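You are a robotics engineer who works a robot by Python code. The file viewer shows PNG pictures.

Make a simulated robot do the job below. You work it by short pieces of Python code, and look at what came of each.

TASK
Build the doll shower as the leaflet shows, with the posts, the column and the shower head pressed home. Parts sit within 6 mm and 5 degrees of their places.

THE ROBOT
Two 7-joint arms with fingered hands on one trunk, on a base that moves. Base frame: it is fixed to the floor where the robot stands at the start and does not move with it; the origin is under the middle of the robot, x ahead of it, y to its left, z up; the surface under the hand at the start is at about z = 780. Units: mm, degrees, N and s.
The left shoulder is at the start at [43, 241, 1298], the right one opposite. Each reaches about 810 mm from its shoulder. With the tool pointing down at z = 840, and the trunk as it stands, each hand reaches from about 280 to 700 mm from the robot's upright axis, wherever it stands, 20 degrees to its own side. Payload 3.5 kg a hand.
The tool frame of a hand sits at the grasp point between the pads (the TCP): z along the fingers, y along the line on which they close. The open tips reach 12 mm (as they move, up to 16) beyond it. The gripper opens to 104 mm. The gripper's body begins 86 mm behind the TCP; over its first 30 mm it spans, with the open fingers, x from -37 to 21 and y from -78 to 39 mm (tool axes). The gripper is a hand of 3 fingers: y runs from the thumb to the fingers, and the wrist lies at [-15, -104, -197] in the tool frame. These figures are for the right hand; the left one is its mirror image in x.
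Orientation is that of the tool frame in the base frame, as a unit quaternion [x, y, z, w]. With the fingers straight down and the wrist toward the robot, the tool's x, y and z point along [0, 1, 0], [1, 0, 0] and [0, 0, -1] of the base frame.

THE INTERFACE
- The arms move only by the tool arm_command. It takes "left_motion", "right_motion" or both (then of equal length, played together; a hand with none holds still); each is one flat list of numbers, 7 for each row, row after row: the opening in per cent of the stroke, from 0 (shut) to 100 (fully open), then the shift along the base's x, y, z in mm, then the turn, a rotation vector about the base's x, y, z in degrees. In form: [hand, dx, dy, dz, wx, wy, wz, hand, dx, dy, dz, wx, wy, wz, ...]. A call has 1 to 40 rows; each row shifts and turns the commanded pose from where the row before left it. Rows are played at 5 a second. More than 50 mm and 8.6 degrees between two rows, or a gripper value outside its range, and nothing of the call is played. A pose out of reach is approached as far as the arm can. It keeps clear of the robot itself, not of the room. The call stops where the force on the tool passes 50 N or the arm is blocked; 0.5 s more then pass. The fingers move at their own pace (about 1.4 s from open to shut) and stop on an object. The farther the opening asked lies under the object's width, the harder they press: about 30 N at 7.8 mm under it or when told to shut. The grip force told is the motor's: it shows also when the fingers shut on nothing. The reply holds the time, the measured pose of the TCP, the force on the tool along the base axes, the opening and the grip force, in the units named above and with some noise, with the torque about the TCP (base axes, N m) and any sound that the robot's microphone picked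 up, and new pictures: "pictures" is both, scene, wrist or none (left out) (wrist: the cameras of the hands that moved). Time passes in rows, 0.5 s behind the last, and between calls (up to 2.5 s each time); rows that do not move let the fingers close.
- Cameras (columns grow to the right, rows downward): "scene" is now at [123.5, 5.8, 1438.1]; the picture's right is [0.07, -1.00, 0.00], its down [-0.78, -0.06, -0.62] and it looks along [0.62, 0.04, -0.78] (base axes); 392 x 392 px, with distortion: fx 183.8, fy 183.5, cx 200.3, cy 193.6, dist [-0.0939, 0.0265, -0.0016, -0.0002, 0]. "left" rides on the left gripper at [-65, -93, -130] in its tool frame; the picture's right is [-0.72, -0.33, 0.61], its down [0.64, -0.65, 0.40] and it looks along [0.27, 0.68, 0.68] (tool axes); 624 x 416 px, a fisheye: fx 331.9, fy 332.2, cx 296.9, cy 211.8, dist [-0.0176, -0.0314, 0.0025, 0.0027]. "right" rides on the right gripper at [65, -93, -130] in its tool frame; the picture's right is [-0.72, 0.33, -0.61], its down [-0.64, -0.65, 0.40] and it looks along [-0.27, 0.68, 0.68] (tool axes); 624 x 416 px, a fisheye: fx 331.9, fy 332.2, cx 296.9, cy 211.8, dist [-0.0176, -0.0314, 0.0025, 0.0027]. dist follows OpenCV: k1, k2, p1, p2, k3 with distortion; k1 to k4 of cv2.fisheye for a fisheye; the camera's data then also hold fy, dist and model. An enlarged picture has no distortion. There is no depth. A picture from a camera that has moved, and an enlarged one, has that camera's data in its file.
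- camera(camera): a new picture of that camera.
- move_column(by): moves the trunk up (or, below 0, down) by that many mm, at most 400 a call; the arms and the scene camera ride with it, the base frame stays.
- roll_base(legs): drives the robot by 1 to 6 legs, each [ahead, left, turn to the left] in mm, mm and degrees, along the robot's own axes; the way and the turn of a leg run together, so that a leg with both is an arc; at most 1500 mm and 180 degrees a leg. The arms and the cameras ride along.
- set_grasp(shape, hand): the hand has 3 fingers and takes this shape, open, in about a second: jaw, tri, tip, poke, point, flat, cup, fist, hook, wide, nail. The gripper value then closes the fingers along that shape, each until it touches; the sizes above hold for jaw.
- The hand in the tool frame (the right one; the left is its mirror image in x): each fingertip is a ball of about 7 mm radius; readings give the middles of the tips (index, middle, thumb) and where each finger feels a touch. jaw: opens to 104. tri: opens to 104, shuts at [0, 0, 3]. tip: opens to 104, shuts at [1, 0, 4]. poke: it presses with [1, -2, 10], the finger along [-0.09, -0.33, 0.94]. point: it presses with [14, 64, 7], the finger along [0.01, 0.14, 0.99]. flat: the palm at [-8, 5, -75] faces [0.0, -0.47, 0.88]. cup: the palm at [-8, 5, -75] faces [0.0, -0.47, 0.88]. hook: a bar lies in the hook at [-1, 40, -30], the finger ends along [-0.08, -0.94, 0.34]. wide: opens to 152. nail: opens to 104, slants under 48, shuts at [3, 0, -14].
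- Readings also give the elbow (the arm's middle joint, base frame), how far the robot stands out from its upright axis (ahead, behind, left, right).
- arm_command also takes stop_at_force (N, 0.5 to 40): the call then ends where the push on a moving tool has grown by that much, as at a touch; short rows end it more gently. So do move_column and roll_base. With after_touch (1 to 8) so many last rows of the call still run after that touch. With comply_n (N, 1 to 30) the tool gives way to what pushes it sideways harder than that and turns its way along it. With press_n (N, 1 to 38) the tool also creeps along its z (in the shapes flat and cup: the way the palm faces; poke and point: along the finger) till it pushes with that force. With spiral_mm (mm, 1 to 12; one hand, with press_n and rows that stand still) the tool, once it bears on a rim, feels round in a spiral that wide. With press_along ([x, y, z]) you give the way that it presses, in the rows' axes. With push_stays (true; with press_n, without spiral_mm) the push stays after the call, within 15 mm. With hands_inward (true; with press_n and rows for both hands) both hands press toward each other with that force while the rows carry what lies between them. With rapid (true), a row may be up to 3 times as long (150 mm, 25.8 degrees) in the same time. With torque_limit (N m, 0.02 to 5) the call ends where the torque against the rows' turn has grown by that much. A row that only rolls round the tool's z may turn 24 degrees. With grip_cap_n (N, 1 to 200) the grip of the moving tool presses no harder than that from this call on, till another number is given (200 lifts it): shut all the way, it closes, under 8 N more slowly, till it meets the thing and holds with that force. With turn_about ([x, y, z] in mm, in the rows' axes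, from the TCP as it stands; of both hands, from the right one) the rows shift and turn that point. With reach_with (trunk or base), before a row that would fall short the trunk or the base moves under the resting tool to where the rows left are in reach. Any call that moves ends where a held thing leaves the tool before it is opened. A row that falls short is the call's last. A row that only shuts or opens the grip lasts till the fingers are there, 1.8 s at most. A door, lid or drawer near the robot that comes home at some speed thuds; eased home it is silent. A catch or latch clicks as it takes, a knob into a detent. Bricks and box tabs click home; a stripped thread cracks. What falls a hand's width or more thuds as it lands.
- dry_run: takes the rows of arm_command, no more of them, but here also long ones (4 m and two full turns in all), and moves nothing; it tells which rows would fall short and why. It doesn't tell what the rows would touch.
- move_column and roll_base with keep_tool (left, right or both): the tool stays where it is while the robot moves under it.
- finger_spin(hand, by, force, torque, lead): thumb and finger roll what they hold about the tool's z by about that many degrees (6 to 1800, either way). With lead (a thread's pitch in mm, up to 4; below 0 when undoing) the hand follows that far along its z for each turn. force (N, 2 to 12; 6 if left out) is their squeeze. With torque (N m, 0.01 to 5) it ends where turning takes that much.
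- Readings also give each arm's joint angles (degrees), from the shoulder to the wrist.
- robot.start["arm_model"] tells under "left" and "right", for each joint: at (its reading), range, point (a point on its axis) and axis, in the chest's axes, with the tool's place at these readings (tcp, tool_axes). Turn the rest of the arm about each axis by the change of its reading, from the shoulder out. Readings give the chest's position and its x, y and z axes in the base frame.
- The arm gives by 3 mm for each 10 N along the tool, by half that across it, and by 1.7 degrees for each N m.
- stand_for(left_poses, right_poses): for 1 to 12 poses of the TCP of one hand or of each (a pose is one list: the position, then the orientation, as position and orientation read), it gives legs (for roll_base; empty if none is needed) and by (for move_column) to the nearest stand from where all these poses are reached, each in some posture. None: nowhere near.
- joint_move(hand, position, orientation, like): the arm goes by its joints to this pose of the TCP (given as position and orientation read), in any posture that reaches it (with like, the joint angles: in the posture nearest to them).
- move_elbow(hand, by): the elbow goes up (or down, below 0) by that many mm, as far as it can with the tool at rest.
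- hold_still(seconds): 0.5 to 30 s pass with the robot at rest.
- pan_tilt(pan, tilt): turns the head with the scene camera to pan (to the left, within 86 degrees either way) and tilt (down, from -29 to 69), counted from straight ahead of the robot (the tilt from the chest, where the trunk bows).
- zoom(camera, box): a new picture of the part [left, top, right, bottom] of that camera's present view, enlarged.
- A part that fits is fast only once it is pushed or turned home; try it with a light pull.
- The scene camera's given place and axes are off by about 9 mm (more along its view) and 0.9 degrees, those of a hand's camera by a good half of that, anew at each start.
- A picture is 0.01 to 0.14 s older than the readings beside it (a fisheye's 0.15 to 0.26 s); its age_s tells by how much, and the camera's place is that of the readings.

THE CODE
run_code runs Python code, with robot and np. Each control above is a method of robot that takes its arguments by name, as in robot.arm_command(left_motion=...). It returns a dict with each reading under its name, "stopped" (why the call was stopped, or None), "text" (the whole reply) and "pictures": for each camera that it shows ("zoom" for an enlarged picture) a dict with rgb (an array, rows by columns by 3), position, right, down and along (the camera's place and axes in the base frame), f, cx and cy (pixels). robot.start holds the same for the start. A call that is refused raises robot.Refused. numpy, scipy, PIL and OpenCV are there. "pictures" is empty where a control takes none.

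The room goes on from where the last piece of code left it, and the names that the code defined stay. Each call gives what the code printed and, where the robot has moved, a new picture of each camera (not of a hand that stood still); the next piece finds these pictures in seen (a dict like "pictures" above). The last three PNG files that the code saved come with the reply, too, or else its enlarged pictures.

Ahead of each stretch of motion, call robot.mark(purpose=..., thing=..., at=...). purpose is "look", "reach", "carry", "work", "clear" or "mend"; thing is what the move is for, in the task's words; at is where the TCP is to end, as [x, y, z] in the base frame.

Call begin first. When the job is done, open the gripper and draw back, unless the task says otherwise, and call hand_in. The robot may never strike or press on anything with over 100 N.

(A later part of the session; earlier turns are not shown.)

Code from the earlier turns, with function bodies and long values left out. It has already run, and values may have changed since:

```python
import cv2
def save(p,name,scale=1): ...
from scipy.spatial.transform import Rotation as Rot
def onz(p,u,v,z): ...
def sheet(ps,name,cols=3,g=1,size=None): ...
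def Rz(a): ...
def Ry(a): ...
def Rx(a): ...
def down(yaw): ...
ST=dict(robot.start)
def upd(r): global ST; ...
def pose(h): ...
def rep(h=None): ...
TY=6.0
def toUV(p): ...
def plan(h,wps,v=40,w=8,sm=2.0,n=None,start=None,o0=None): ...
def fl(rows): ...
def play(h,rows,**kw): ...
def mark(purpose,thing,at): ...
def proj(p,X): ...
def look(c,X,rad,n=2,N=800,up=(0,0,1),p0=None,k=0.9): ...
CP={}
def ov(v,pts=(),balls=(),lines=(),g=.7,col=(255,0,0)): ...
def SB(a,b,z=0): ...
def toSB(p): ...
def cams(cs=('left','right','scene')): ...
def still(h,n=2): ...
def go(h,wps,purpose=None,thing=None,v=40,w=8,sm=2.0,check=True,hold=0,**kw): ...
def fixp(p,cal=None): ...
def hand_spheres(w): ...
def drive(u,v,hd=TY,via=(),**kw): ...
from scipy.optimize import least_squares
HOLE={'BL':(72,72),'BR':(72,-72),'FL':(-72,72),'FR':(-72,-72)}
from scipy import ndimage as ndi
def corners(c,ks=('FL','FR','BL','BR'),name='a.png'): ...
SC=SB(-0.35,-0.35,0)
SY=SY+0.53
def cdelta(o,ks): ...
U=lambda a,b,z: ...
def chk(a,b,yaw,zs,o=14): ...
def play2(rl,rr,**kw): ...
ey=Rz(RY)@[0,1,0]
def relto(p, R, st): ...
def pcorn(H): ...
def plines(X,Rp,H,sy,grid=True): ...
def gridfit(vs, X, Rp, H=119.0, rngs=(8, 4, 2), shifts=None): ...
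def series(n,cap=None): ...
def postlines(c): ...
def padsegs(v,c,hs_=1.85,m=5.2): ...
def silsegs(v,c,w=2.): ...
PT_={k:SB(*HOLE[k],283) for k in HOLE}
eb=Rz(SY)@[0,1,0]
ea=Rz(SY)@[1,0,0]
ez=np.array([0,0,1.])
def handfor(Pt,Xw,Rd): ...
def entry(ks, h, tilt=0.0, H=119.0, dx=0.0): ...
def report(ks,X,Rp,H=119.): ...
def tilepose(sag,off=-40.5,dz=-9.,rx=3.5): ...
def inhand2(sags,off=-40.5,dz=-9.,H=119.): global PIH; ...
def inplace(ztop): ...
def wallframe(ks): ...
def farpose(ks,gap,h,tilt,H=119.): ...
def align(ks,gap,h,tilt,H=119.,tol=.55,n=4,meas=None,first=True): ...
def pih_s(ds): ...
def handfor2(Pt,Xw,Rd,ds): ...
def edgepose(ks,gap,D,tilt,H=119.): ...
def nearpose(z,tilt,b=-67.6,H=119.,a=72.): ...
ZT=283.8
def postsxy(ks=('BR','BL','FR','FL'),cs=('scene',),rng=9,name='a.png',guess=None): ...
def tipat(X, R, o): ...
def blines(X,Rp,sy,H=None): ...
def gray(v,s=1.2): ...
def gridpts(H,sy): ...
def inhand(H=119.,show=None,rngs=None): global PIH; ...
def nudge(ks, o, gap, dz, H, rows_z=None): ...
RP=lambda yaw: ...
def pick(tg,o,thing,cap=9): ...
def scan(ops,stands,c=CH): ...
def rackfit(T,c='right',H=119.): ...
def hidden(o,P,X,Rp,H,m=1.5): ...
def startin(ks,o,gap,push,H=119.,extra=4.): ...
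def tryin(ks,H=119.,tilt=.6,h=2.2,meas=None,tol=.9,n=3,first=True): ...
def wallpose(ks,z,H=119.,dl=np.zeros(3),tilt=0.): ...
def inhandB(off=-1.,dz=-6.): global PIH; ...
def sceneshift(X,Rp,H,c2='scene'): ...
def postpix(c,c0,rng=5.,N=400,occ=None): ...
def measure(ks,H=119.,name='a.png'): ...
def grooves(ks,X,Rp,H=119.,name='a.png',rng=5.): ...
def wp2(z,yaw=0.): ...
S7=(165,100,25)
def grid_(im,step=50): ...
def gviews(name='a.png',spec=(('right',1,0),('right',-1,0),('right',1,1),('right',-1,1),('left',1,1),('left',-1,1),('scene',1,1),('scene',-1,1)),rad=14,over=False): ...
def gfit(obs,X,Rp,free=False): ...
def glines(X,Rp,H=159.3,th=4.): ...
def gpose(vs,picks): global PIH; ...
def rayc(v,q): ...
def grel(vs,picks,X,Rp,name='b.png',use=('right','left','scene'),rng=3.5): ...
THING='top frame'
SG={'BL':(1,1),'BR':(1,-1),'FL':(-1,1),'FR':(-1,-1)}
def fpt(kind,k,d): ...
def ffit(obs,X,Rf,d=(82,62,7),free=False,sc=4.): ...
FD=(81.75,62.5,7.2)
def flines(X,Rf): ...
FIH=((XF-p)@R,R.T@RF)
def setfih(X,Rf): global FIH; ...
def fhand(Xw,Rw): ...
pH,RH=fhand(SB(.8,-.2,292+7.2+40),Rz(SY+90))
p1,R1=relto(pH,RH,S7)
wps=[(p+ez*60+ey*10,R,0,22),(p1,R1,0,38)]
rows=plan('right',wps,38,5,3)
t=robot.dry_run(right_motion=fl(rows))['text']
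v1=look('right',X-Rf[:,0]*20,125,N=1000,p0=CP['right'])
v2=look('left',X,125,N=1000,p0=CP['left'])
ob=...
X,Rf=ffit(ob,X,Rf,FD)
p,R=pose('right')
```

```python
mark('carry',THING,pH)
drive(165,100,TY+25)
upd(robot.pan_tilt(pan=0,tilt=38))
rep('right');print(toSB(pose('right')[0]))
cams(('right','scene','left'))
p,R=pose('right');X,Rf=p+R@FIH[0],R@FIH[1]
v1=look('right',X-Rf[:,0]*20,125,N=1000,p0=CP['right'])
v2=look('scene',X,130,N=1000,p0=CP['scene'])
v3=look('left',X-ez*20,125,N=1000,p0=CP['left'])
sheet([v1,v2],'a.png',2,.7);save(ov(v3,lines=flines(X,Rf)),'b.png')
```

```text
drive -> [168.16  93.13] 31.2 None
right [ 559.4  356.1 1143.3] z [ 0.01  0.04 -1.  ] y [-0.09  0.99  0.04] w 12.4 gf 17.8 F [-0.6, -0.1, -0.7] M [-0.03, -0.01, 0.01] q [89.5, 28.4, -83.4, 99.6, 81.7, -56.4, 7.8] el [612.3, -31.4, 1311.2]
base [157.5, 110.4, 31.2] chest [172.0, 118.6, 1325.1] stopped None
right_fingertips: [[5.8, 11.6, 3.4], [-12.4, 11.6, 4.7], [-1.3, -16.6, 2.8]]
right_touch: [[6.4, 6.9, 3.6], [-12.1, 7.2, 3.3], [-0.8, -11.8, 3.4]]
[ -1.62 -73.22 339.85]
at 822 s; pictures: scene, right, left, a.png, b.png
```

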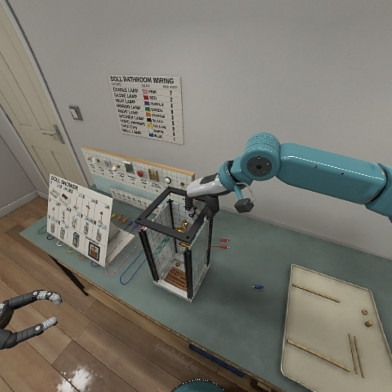

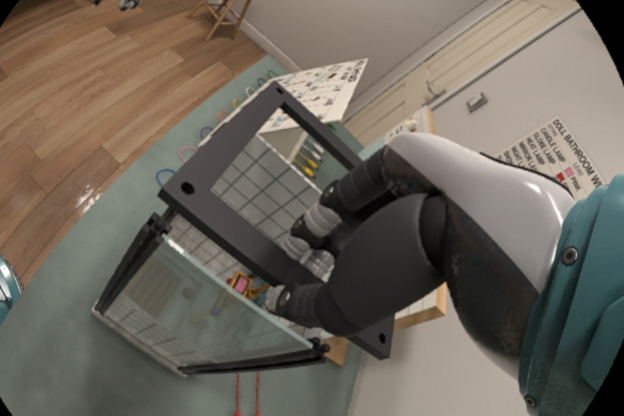

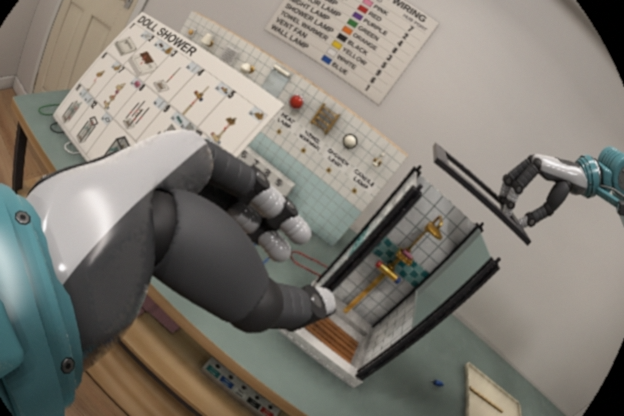

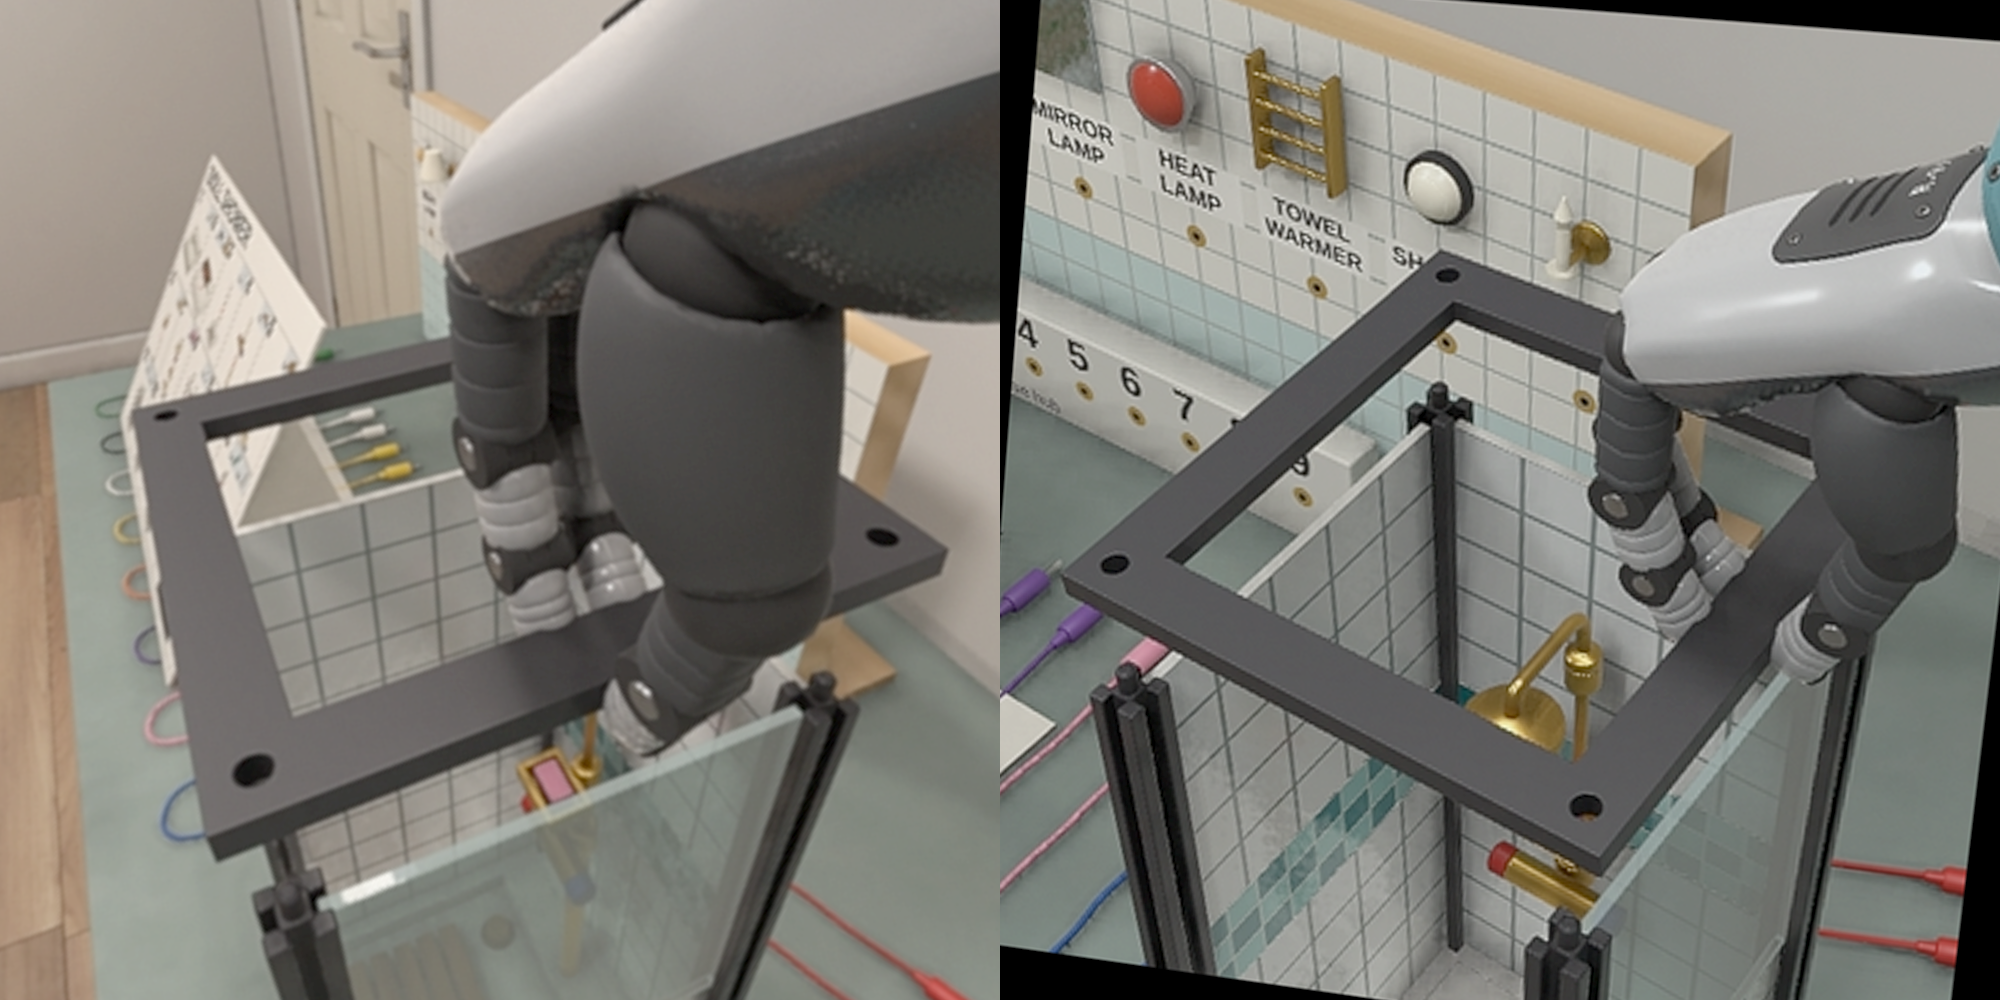

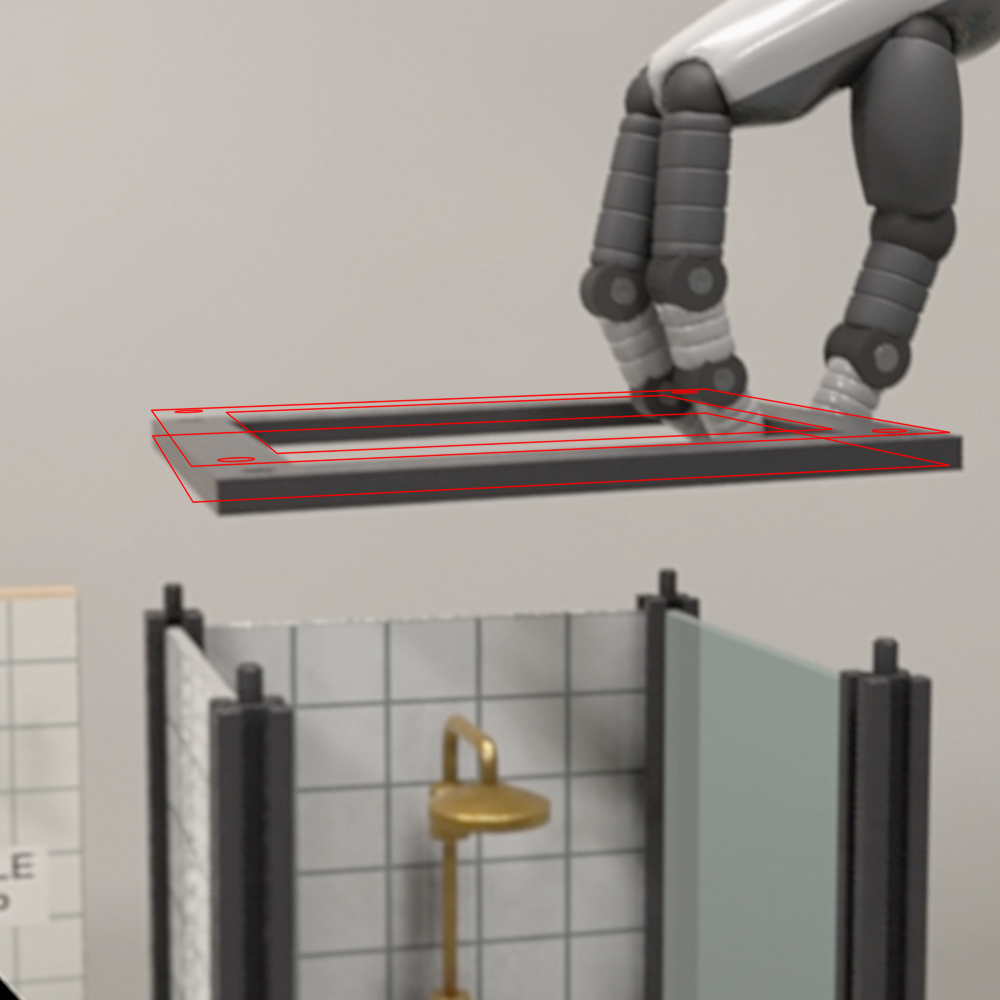

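```python
if abs((R@FIH[1])[:,0]@ea)<.5: FIH=(FIH[0],FIH[1]@Rz(-90))
def fedges():
    O,I,Tk=FD;E=[]
    for q in range(4):
        Q=Rz(90*q)
        for (x,z,n1,n2,L) in ((O,0,[0,0,1],[1,0,0],O),(O,-Tk,[0,0,-1],[1,0,0],O),(I,0,[0,0,1],[-1,0,0],I),(I,-Tk,[0,0,-1],[-1,0,0],I)):
            for y in np.linspace(-L+4,L-4,22): E.append((Q@[x,y,z],Q@[0,1,0],Q@n1,Q@n2))
        for h,s in ((O,1),(I,-1)):
            for z in (-2,-3,-4,-5): E.append((Q@[h,h,z],ez*1.,Q@[s,0,0],Q@[0,s,0]))
    return [np.array(x,float) for x in zip(*E)]
def infr(P): 
    m=np.abs(P[...,:2]).max(-1);return (m<FD[0]-.15)&(m>FD[1]+.15)&(P[...,2]<-.1)&(P[...,2]>-FD[2]+.1)
def fobs(v,X,Rf,rg):
    P,D,N1,N2=fedges();g=gray(v);o=(np.array(fixp(v)['position'])-X)@Rf;Vw=o-P;Vw/=np.linalg.norm(Vw,axis=1)[:,None]
    f1=(Vw*N1).sum(1)>0;f2=(Vw*N2).sum(1)>0
    occ=infr(P[:,None]+Vw[:,None]*np.arange(.6,240,.8)[None,:,None]).any(1)
    back=infr(P[:,None]-Vw[:,None]*np.arange(3,240,.8)[None,:,None]).any(1)
    sil=(f1^f2)&~back
    p,R=pose('right');S=hand_spheres(ST['right_grip_width']);Cs=(S[:,:3]@R.T+p-X)@Rf;hid=np.zeros(len(P),bool)
    for c,r in zip(Cs,S[:,3]):
        t=(c-P)*Vw;t=t.sum(1);dd=np.linalg.norm(c-P-Vw*t[:,None],axis=1);hid|=(dd<r+3)&(np.linalg.norm(c-o)>r+45)
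    k=sil&~occ&~hid;P,D,N1,N2=P[k],D[k],N1[k],N2[k];W=P@Rf.T+X
    q=proj(v,W);t=proj(v,W+D@Rf.T)-q;t/=np.linalg.norm(t,axis=1)[:,None];n=np.c_[t[:,1],-t[:,0]]
    n*=np.sign(((proj(v,W+(N1+N2)@Rf.T)-q)*n).sum(1))[:,None]
    s=v['f']/np.linalg.norm(W-fixp(v)['position'],axis=1);ts=np.linspace(-1,1,81)[None]*rg*s[:,None]
    smp=lambda off:np.mean([ndi.map_coordinates(g,[(q[:,1:]+(ts+off)*n[:,1:]+a*t[:,1:]),(q[:,:1]+(ts+off)*n[:,:1]+a*t[:,:1])],order=1,mode='nearest') for a in (-2,0,2)],0)
    gr=smp(1.5)-smp(-1.5);i=gr.argmax(1);val=gr.max(1);r2=np.clip(gr-val[:,None]*.4,0,None)*(np.abs(ts-ts[np.arange(len(i)),i][:,None])<4)
    tb=(r2*ts).sum(1)/np.maximum(r2.sum(1),1e-9);Nn=v['rgb'].shape[0];ok=(val>.08)&(i>1)&(i<79)&(q.min(1)>15)&(q.max(1)<Nn-15)
    return P[ok],(q+tb[:,None]*n)[ok],n[ok],s[ok]
def fbundle(VS,X,Rf,pins,rngs=(8,4,2,1.2),free=False):
    # VS: {cam:view}; pins: list of (cam,key,view,pixel); every camera may shift and turn a little, the pins stay
    cs=list(VS);cx=np.zeros((len(cs),6));c0=SB(0,0,290)
    mv=lambda W,c:(W-c0)@Rot.from_rotvec(np.radians(c[3:])).as_matrix().T+c0+c[:3]
    for rg in rngs:
        ob={c:fobs(VS[c],mv(X[None],cx[j])[0],Rot.from_rotvec(np.radians(cx[j,3:])).as_matrix()@Rf,rg) for j,c in enumerate(cs)}
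        def res(x):
            R_=Rot.from_rotvec(np.radians(x[3:6])).as_matrix()@Rf;cc=x[6:].reshape(-1,6);o=[]
            for j,c in enumerate(cs):
                P,q,n,s=ob[c];o.append(((proj(VS[c],mv(P@R_.T+X+x[:3],cc[j]))-q)*n).sum(1)/s*.5)
                o.append(cc[j]*np.r_[.1,.1,.1,.8,.8,.8]*(2 if c=='scene' else 1))
            for c,k,v,q in pins:
                o.append((proj(v,mv(PT_[k][None],cc[cs.index(c)]))[0]-q)/(v['f']/np.linalg.norm(PT_[k]-fixp(v)['position']))*1.5)
            return np.concatenate(o+[x[:6]*.003])
        s=least_squares(res,np.r_[np.zeros(6),cx.ravel()],loss='soft_l1' if rg>5 else 'cauchy',f_scale=max(.3,rg/5));X=X+s.x[:3];Rf=Rot.from_rotvec(np.radians(s.x[3:6])).as_matrix()@Rf;cx=s.x[6:].reshape(-1,6)
    fbundle.cx=dict(zip(cs,cx));fbundle.ob=ob;fbundle.mv=mv
    print({c:(len(ob[c][0]),np.round(cx[j],1).tolist()) for j,c in enumerate(cs)},'med',round(float(np.median(np.abs(s.fun))),3))
    return X,Rf
def fshow(VS,X,Rf,name):
    ims=[]
    for c,v in VS.items():
        cc=fbundle.cx[c];im=ov(v,lines=[fbundle.mv(L,cc) for L in flines(X,Rf)],pts=[fbundle.mv((PT_[k]+ez*8.2)[None],cc)[0] for k in SG])
        for q in fbundle.ob[c][1]: cv2.circle(im,(int(round(q[0])),int(round(q[1]))),2,(0,255,0),-1)
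        ims.append(im)
    sheet(ims,name,len(ims))
def frep(X,Rf):
    o={}
    for k in SG:
        d=(X+Rf@np.r_[np.array(SG[k])*72,-FD[2]]-PT_[k])@Rz(SY);o[k]=np.round(d-[0,0,8.2],2)
    print('hole underside minus pin top (a,b,z)',{k:x.tolist() for k,x in o.items()},'tilt',np.round(np.degrees(Rot.from_matrix(Rz(-SY)@Rf).as_rotvec()),2));return o
pins=[];ims=[]
for c,kk in (('scene',('FR','FL','BL')),('right',('FR','BR')),('left',('FR','FL','BL','BR'))):
    for k in kk:
        v,q,s,im=postpix(c,PT_[k],5);pins.append((c,k,v,q));ims.append(cv2.resize(im,(300,300)));print(c,k,round(s,2),np.round(toSB(onz(v,*q,SC[2]+ZT))[:2]-HOLE[k],2) if c!='left' else '')
sheet(ims,'b.png',5)
VS={'right':v1,'scene':v2,'left':v3}
X,Rf=fbundle(VS,p+R@FIH[0],R@FIH[1],pins)
fshow(VS,X,Rf,'a.png');oo=frep(X,Rf)
```

```text
scene FR 0.52 [ 0.44 -0.07]
scene FL 0.68 [-0.3  -0.94]
scene BL 0.64 [1.48 1.18]
right FR 0.54 [-1.05 -0.9 ]
right BR 0.34 [-0.18 -0.95]
left FR 0.85 
left FL 0.91 
left BL 0.85 
left BR 0.76 
{'right': (95, [-1.4, -0.0, -0.7, 0.0, -0.0, 0.0]), 'scene': (124, [-0.3, -0.3, 0.5, 0.0, 0.0, -0.0]), 'left': (103, [0.1, -0.6, -0.9, -0.1, 0.1, 0.1])} med 0.065
hole underside minus pin top (a,b,z) {'BL': [-0.46, -5.34, 38.47], 'BR': [-1.4, -3.32, 44.19], 'FL': [1.53, -2.74, 32.69], 'FR': [0.03, -3.45, 38.4]} tilt [-2.28 -2.3  -0.21]
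at 822 s; pictures: b.png
```

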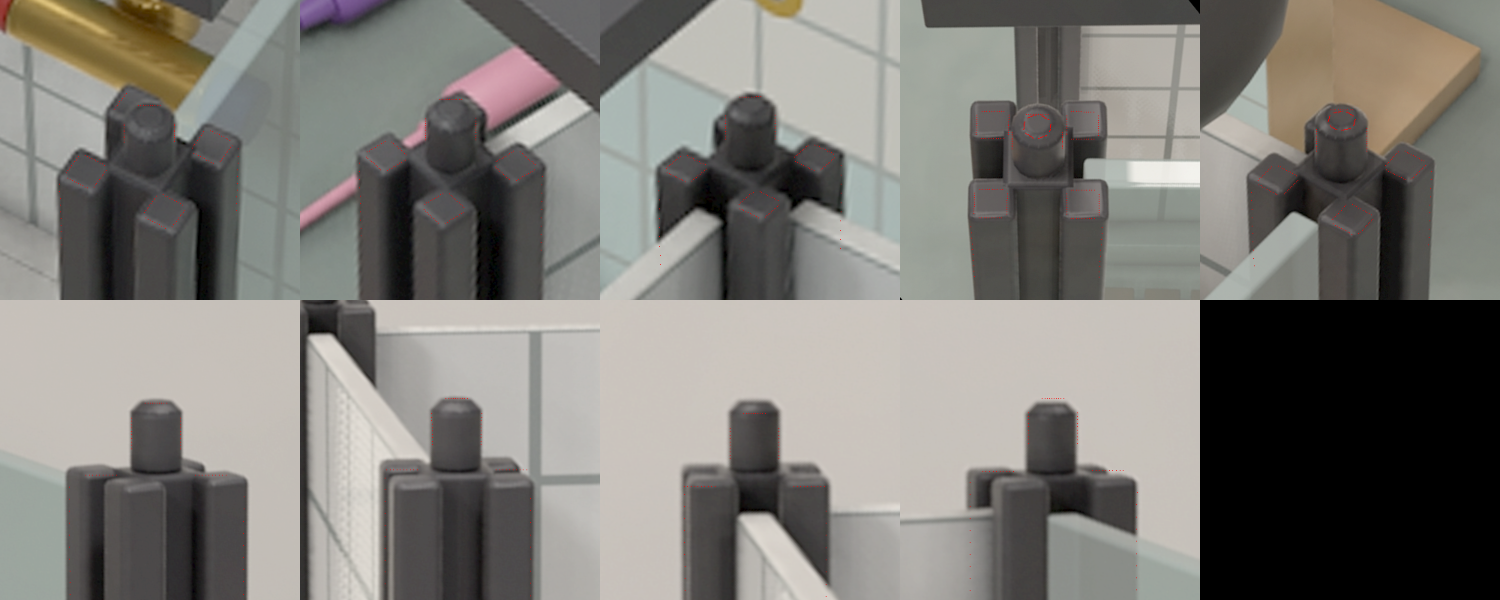

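```python
fshow({c:VS[c] for c in ('right','scene')},X,Rf,'b.png')
ffit.info='';setfih(X,Rf)
def ftarget(wl,wr,zl,tilt,pitch=0.):
    def mk(x):
        R_=Rz(SY+x[2])@Rx(-tilt)@Ry(pitch);return SB(x[0],x[1],0),R_
    def res(x):
        X_,R_=mk(x);return np.concatenate([(X_+R_@np.r_[np.array(SG[k])*72,-FD[2]]-PT_[k])[:2]*(wl if k[1]=='L' else wr) for k in SG])
    x=least_squares(res,np.zeros(3)).x;X_,R_=mk(x)
    X_=X_+ez*(SC[2]+292+zl-(X_+R_@[0,72,-FD[2]])[2]);return X_,R_
Xt,Rt=ftarget(1.6,1,3.,1.8);frep(Xt,Rt)
p1,R1=fhand(Xt,Rt)
go('right',[(p1,R1,0)],'carry',THING,v=7,w=1.,sm=1.2,hold=3)
def fmeasure(pinset,name='a.png',rng=4,rngs=(5,2.5,1.2)):
    global VS,pins
    cams(('right','scene','left'));p,R=pose('right');X,Rf=p+R@FIH[0],R@FIH[1]
    VS={'right':look('right',X-eb*20,125,N=1000,p0=CP['right']),'scene':look('scene',X,130,N=1000,p0=CP['scene']),'left':look('left',X-ez*15,125,N=1000,p0=CP['left'])}
    pins=[];ims=[]
    for c,kk in pinset:
        for k in kk:
            v,q,s,im=postpix(c,PT_[k],rng);pins.append((c,k,v,q));ims.append(cv2.resize(im,(330,330)))
    sheet(ims,name,4)
    X,Rf=fbundle(VS,X,Rf,pins,rngs);setfih(X,Rf);return X,Rf,frep(X,Rf)
X,Rf,oo=fmeasure((('left',('FR','FL','BL','BR')),('scene',('FR','FL')),('right',('FR','BR'))))
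```

```text
frame in hand [-1.8 69.4  5.3] [ -4.73   2.73 -89.95]  t 822.0
hole underside minus pin top (a,b,z) {'BL': [-1.07, -0.75, 3.0], 'BR': [-0.33, 1.23, 7.52], 'FL': [0.81, 0.4, 3.0], 'FR': [0.99, -0.35, 7.52]} tilt [-1.8  -0.01  0.42]
{'right': (90, [0.6, 0.5, 0.6, 0.6, -0.1, 0.2]), 'scene': (115, [-2.2, -1.2, 1.1, 0.4, 0.5, 1.8]), 'left': (98, [-0.3, -0.7, -0.5, 0.3, 0.2, 0.2])} med 0.063
frame in hand [-0.8 71.4  5.6] [ -4.88   3.06 -90.06]  t 824.9
hole underside minus pin top (a,b,z) {'BL': [-1.32, -1.88, 1.51], 'BR': [-0.79, 0.16, 7.45], 'FL': [0.56, -0.53, 1.13], 'FR': [0.53, -1.23, 7.07]} tilt [-2.36 -0.16  0.34]
at 825 s; pictures: scene, right, b.png, a.png
```

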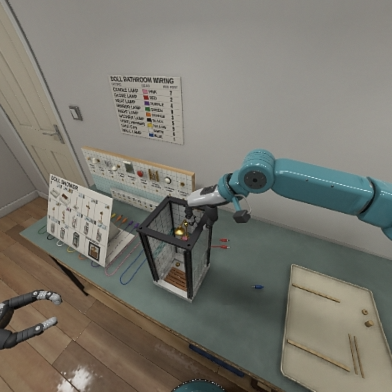

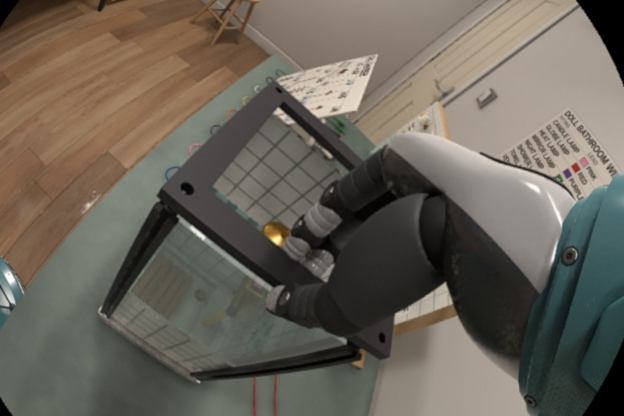

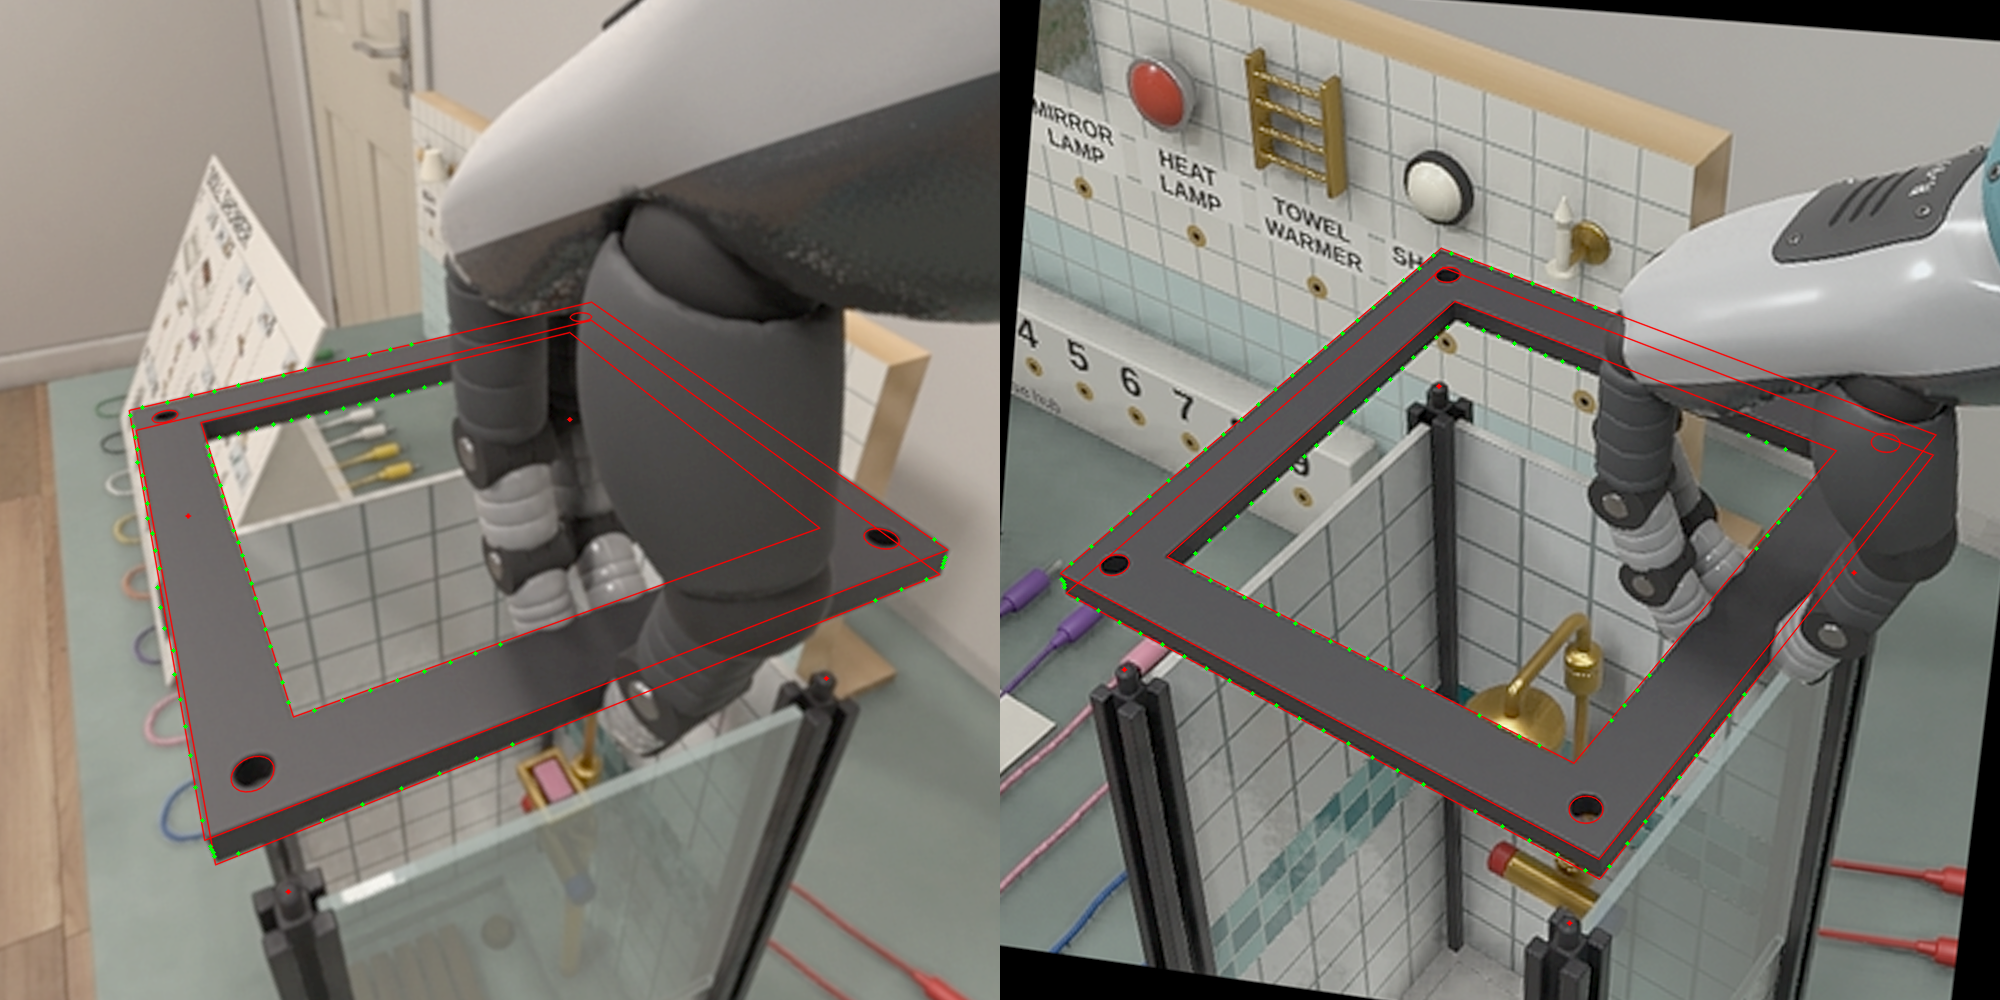

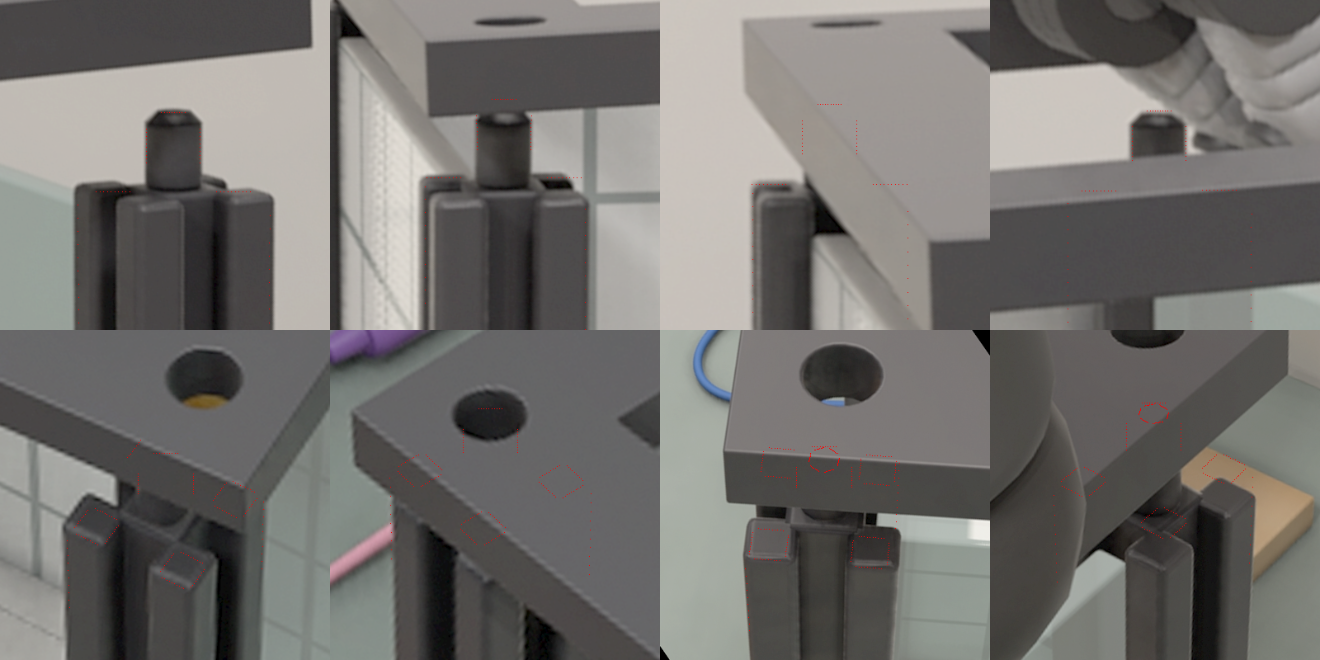

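```python
good=[x for x in pins if (x[0],x[1]) in (('left','FR'),('left','FL'),('left','BR'),('scene','FR'),('right','FR'))]
X,Rf=fbundle(VS,X,Rf,good,(3,1.5,1.2));setfih(X,Rf);oo=frep(X,Rf)
ims=[]
for c,k in (('left','FL'),('left','FR'),('scene','FL'),('scene','FR'),('scene','BL'),('right','FR'),('right','BR'),('right','FL')):
    v=look(c,PT_[k]+ez*8,20,N=480,p0=CP[c]);cc=fbundle.cx[c];mv=lambda L:fbundle.mv(np.array(L),cc)
    sq=[PT_[k]+Rz(SY)@[x,y,0] for x,y in ((8,8),(8,-8),(-8,-8),(-8,8),(8,8))]
    vl=[[q,q-ez*25] for q in sq[:4]]
    ims.append(ov(v,lines=[mv(L) for L in flines(X,Rf)+[sq]+vl],pts=[mv([PT_[k]+ez*8.2])[0]],g=.55))
sheet(ims,'a.png',4)
```

```text
{'right': (90, [-0.3, 0.5, 0.8, 0.9, -0.3, 0.2]), 'scene': (113, [-3.1, -1.1, 1.3, 0.7, 0.3, 1.7]), 'left': (111, [-0.6, -0.7, -0.4, 0.5, -0.0, 0.2])} med 0.07
frame in hand [-1.8 71.3  5.8] [ -4.9    3.45 -90.02]  t 824.9
hole underside minus pin top (a,b,z) {'BL': [-0.46, -1.99, 0.69], 'BR': [0.2, 0.07, 7.28], 'FL': [1.42, -0.75, 0.91], 'FR': [1.52, -1.42, 7.49]} tilt [-2.62  0.08  0.38]
at 825 s; pictures: a.png
```

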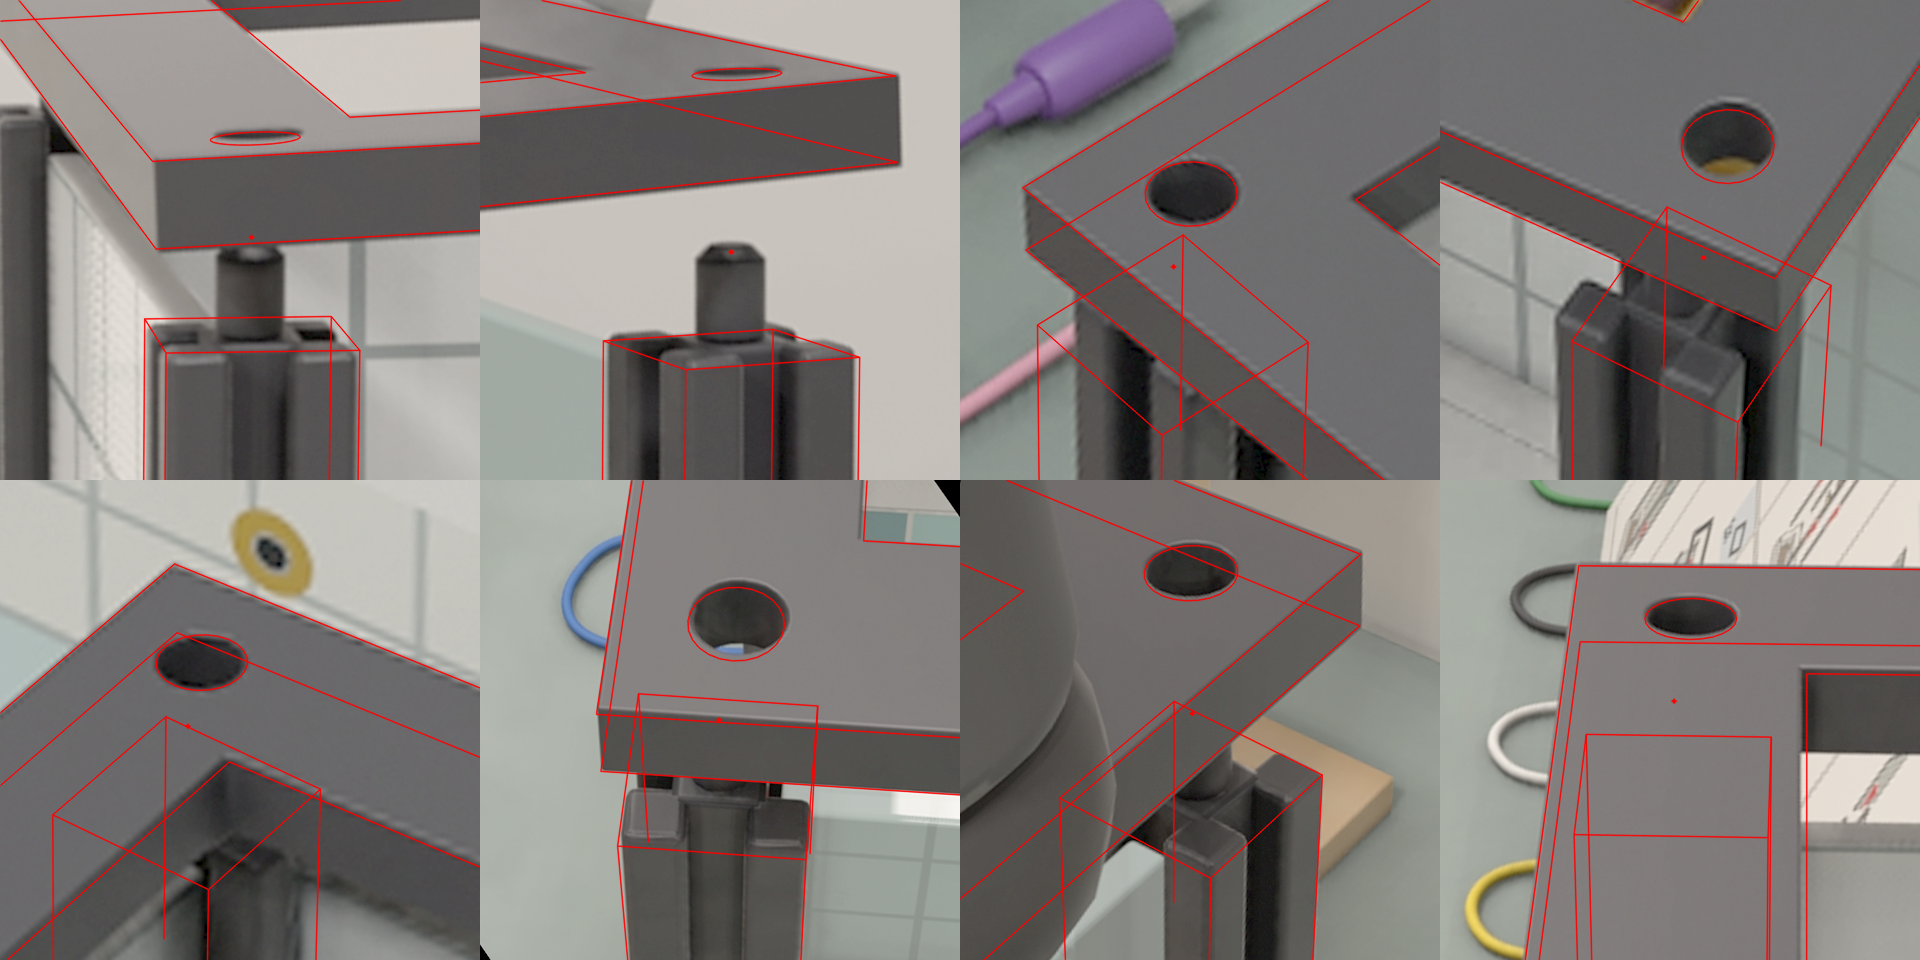

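```python
def fsingle(v,X,Rf,rngs=(6,3,1.5)):
    for rg in rngs:
        P,q,n,s=fobs(v,X,Rf,rg)
        f=lambda x:np.r_[((proj(v,P@(Rot.from_rotvec(np.radians(x[3:6])).as_matrix()@Rf).T+X+x[:3])-q)*n).sum(1)/s,x*.03]
        r=least_squares(f,np.zeros(6),loss='cauchy',f_scale=max(.25,rg/5));X=X+r.x[:3];Rf=Rot.from_rotvec(np.radians(r.x[3:6])).as_matrix()@Rf
    return X,Rf,len(P),round(float(np.median(np.abs(r.fun))),2)
def show1(c,v):
    X_,R_,n,m=fsingle(v,X,Rf);print(c,np.round(toSB(X_),1),np.round(np.degrees(Rot.from_matrix(Rz(-SY)@R_).as_rotvec()),2),n,m)
for c in VS: show1(c,VS[c])
for i in range(2):
    cams(('right','scene','left'));print({c:CP[c].get('age_s') for c in CP})
    V_={'right':look('right',X-eb*20,125,N=1000,p0=CP['right']),'scene':look('scene',X,130,N=1000,p0=CP['scene']),'left':look('left',X-ez*15,125,N=1000,p0=CP['left'])}
    for c in V_: show1(c,V_[c])
print(robot.camera(camera='scene')['text'][:300])
sheet([V_['right'],V_['scene']],'a.png',2,.7)
```

```text
right [  1.1  -0.5 304.1] [-1.79 -0.38  0.49] 90 0.18
scene [ -1.8  -1.9 304.6] [-1.84  0.4   2.14] 114 0.15
left [ -0.2  -1.4 303. ] [-2.1  -0.04  0.37] 96 0.05
{'left': 0.224, 'right': 0.233, 'scene': 0.032}
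right [  1.1  -0.4 304.1] [-1.8  -0.32  0.47] 89 0.16
scene [ -1.8  -1.9 304.7] [-1.84  0.4   2.14] 117 0.17
left [ -0.1  -1.4 303. ] [-2.1  -0.04  0.41] 96 0.05
{'left': 0.224, 'right': 0.233, 'scene': 0.032}
right [  1.1  -0.4 304.1] [-1.8  -0.32  0.48] 90 0.16
scene [ -1.8  -1.9 304.7] [-1.85  0.4   2.15] 117 0.17
left [ -0.1  -1.4 303. ] [-2.1  -0.04  0.41] 96 0.04
taken
at 825 s; pictures: a.png
```

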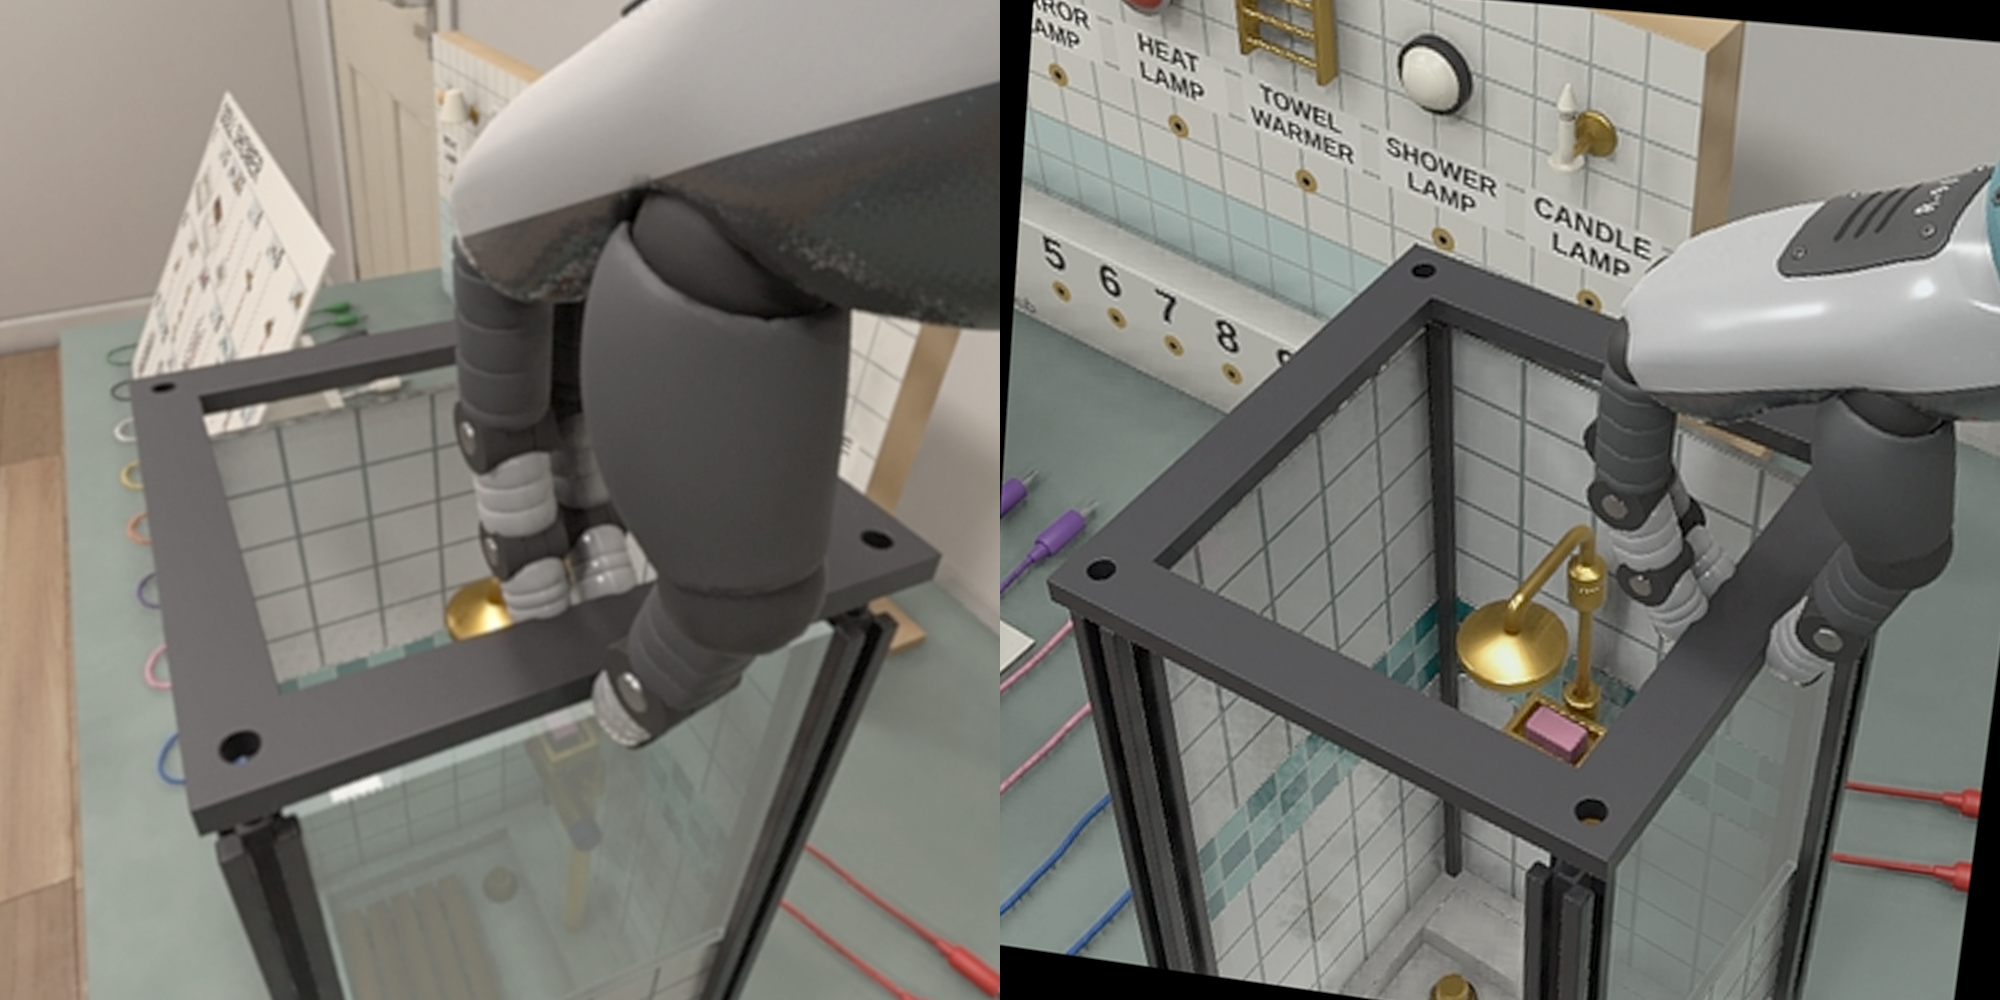

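```python
mark('mend',THING,pose('right')[0]+ez*4)
play('right',[[0,0,0,4,0,0,0]])
play('right',still('right',2),grip_cap_n=10)
def fviews():
    cams(('right','scene','left'));p,R=pose('right');X,Rf=p+R@FIH[0],R@FIH[1]
    V_={'right':look('right',X-eb*20,125,N=1000,p0=CP['right']),'left':look('left',X-ez*15,125,N=1000,p0=CP['left']),'scene':look('scene',X,130,N=1000,p0=CP['scene'])}
    out={}
    for c in V_:
        X_,R_,n,m=fsingle(V_[c],X,Rf,(8,5,3,1.5));out[c]=(X_,R_);print(' ',c,round(ST['clock']-CP[c].get('age_s',0),2),np.round(toSB(X_),1),np.round(np.degrees(Rot.from_matrix(Rz(-SY)@R_).as_rotvec()),2),n,m)
    print('  grip',ST['right_finger_force'],ST['right_grip_width'],np.round(toSB(p),1))
    return V_,out
V_,out=fviews()
for i in range(2):
    upd(robot.hold_still(seconds=.5));V_,out=fviews()
sheet([V_['left'],V_['scene']],'a.png',2,.7)
```

```text
right 826.07 [ -1.3  -1.6 308.5] [-1.33  0.47  0.68] 94 0.16
  left 826.08 [-10.6   0.8 309. ] [-1.77  0.81 -1.59] 96 0.07
  scene 826.27 [ -2.3  -3.2 309.7] [-2.23  0.68  1.23] 118 0.19
  grip 10.3 13.7 [  0.3 -71.8 310.1]
  right 826.56 [ -2.2  -1.5 307.7] [-2.    1.06  1.17] 96 0.15
  left 826.57 [-10.4   0.6 308. ] [-2.42  1.31 -1.05] 96 0.06
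  scene 826.76 [ -1.2  -3.3 310. ] [-2.03  1.89  0.3 ] 119 0.17
  grip 9.8 13.8 [  0.3 -71.8 310.1]
  right 827.05 [ -1.   -1.5 308.2] [-1.76  1.63  0.19] 94 0.15
  left 827.1 [-10.8   1.1 308.6] [-2.17  1.93 -2.21] 82 0.09
  scene 827.25 [ -1.3  -3.4 310.3] [-2.05  1.95  0.26] 118 0.14
  grip 10.5 13.8 [  0.3 -71.8 310.1]
at 827 s; pictures: scene, right, a.png
```

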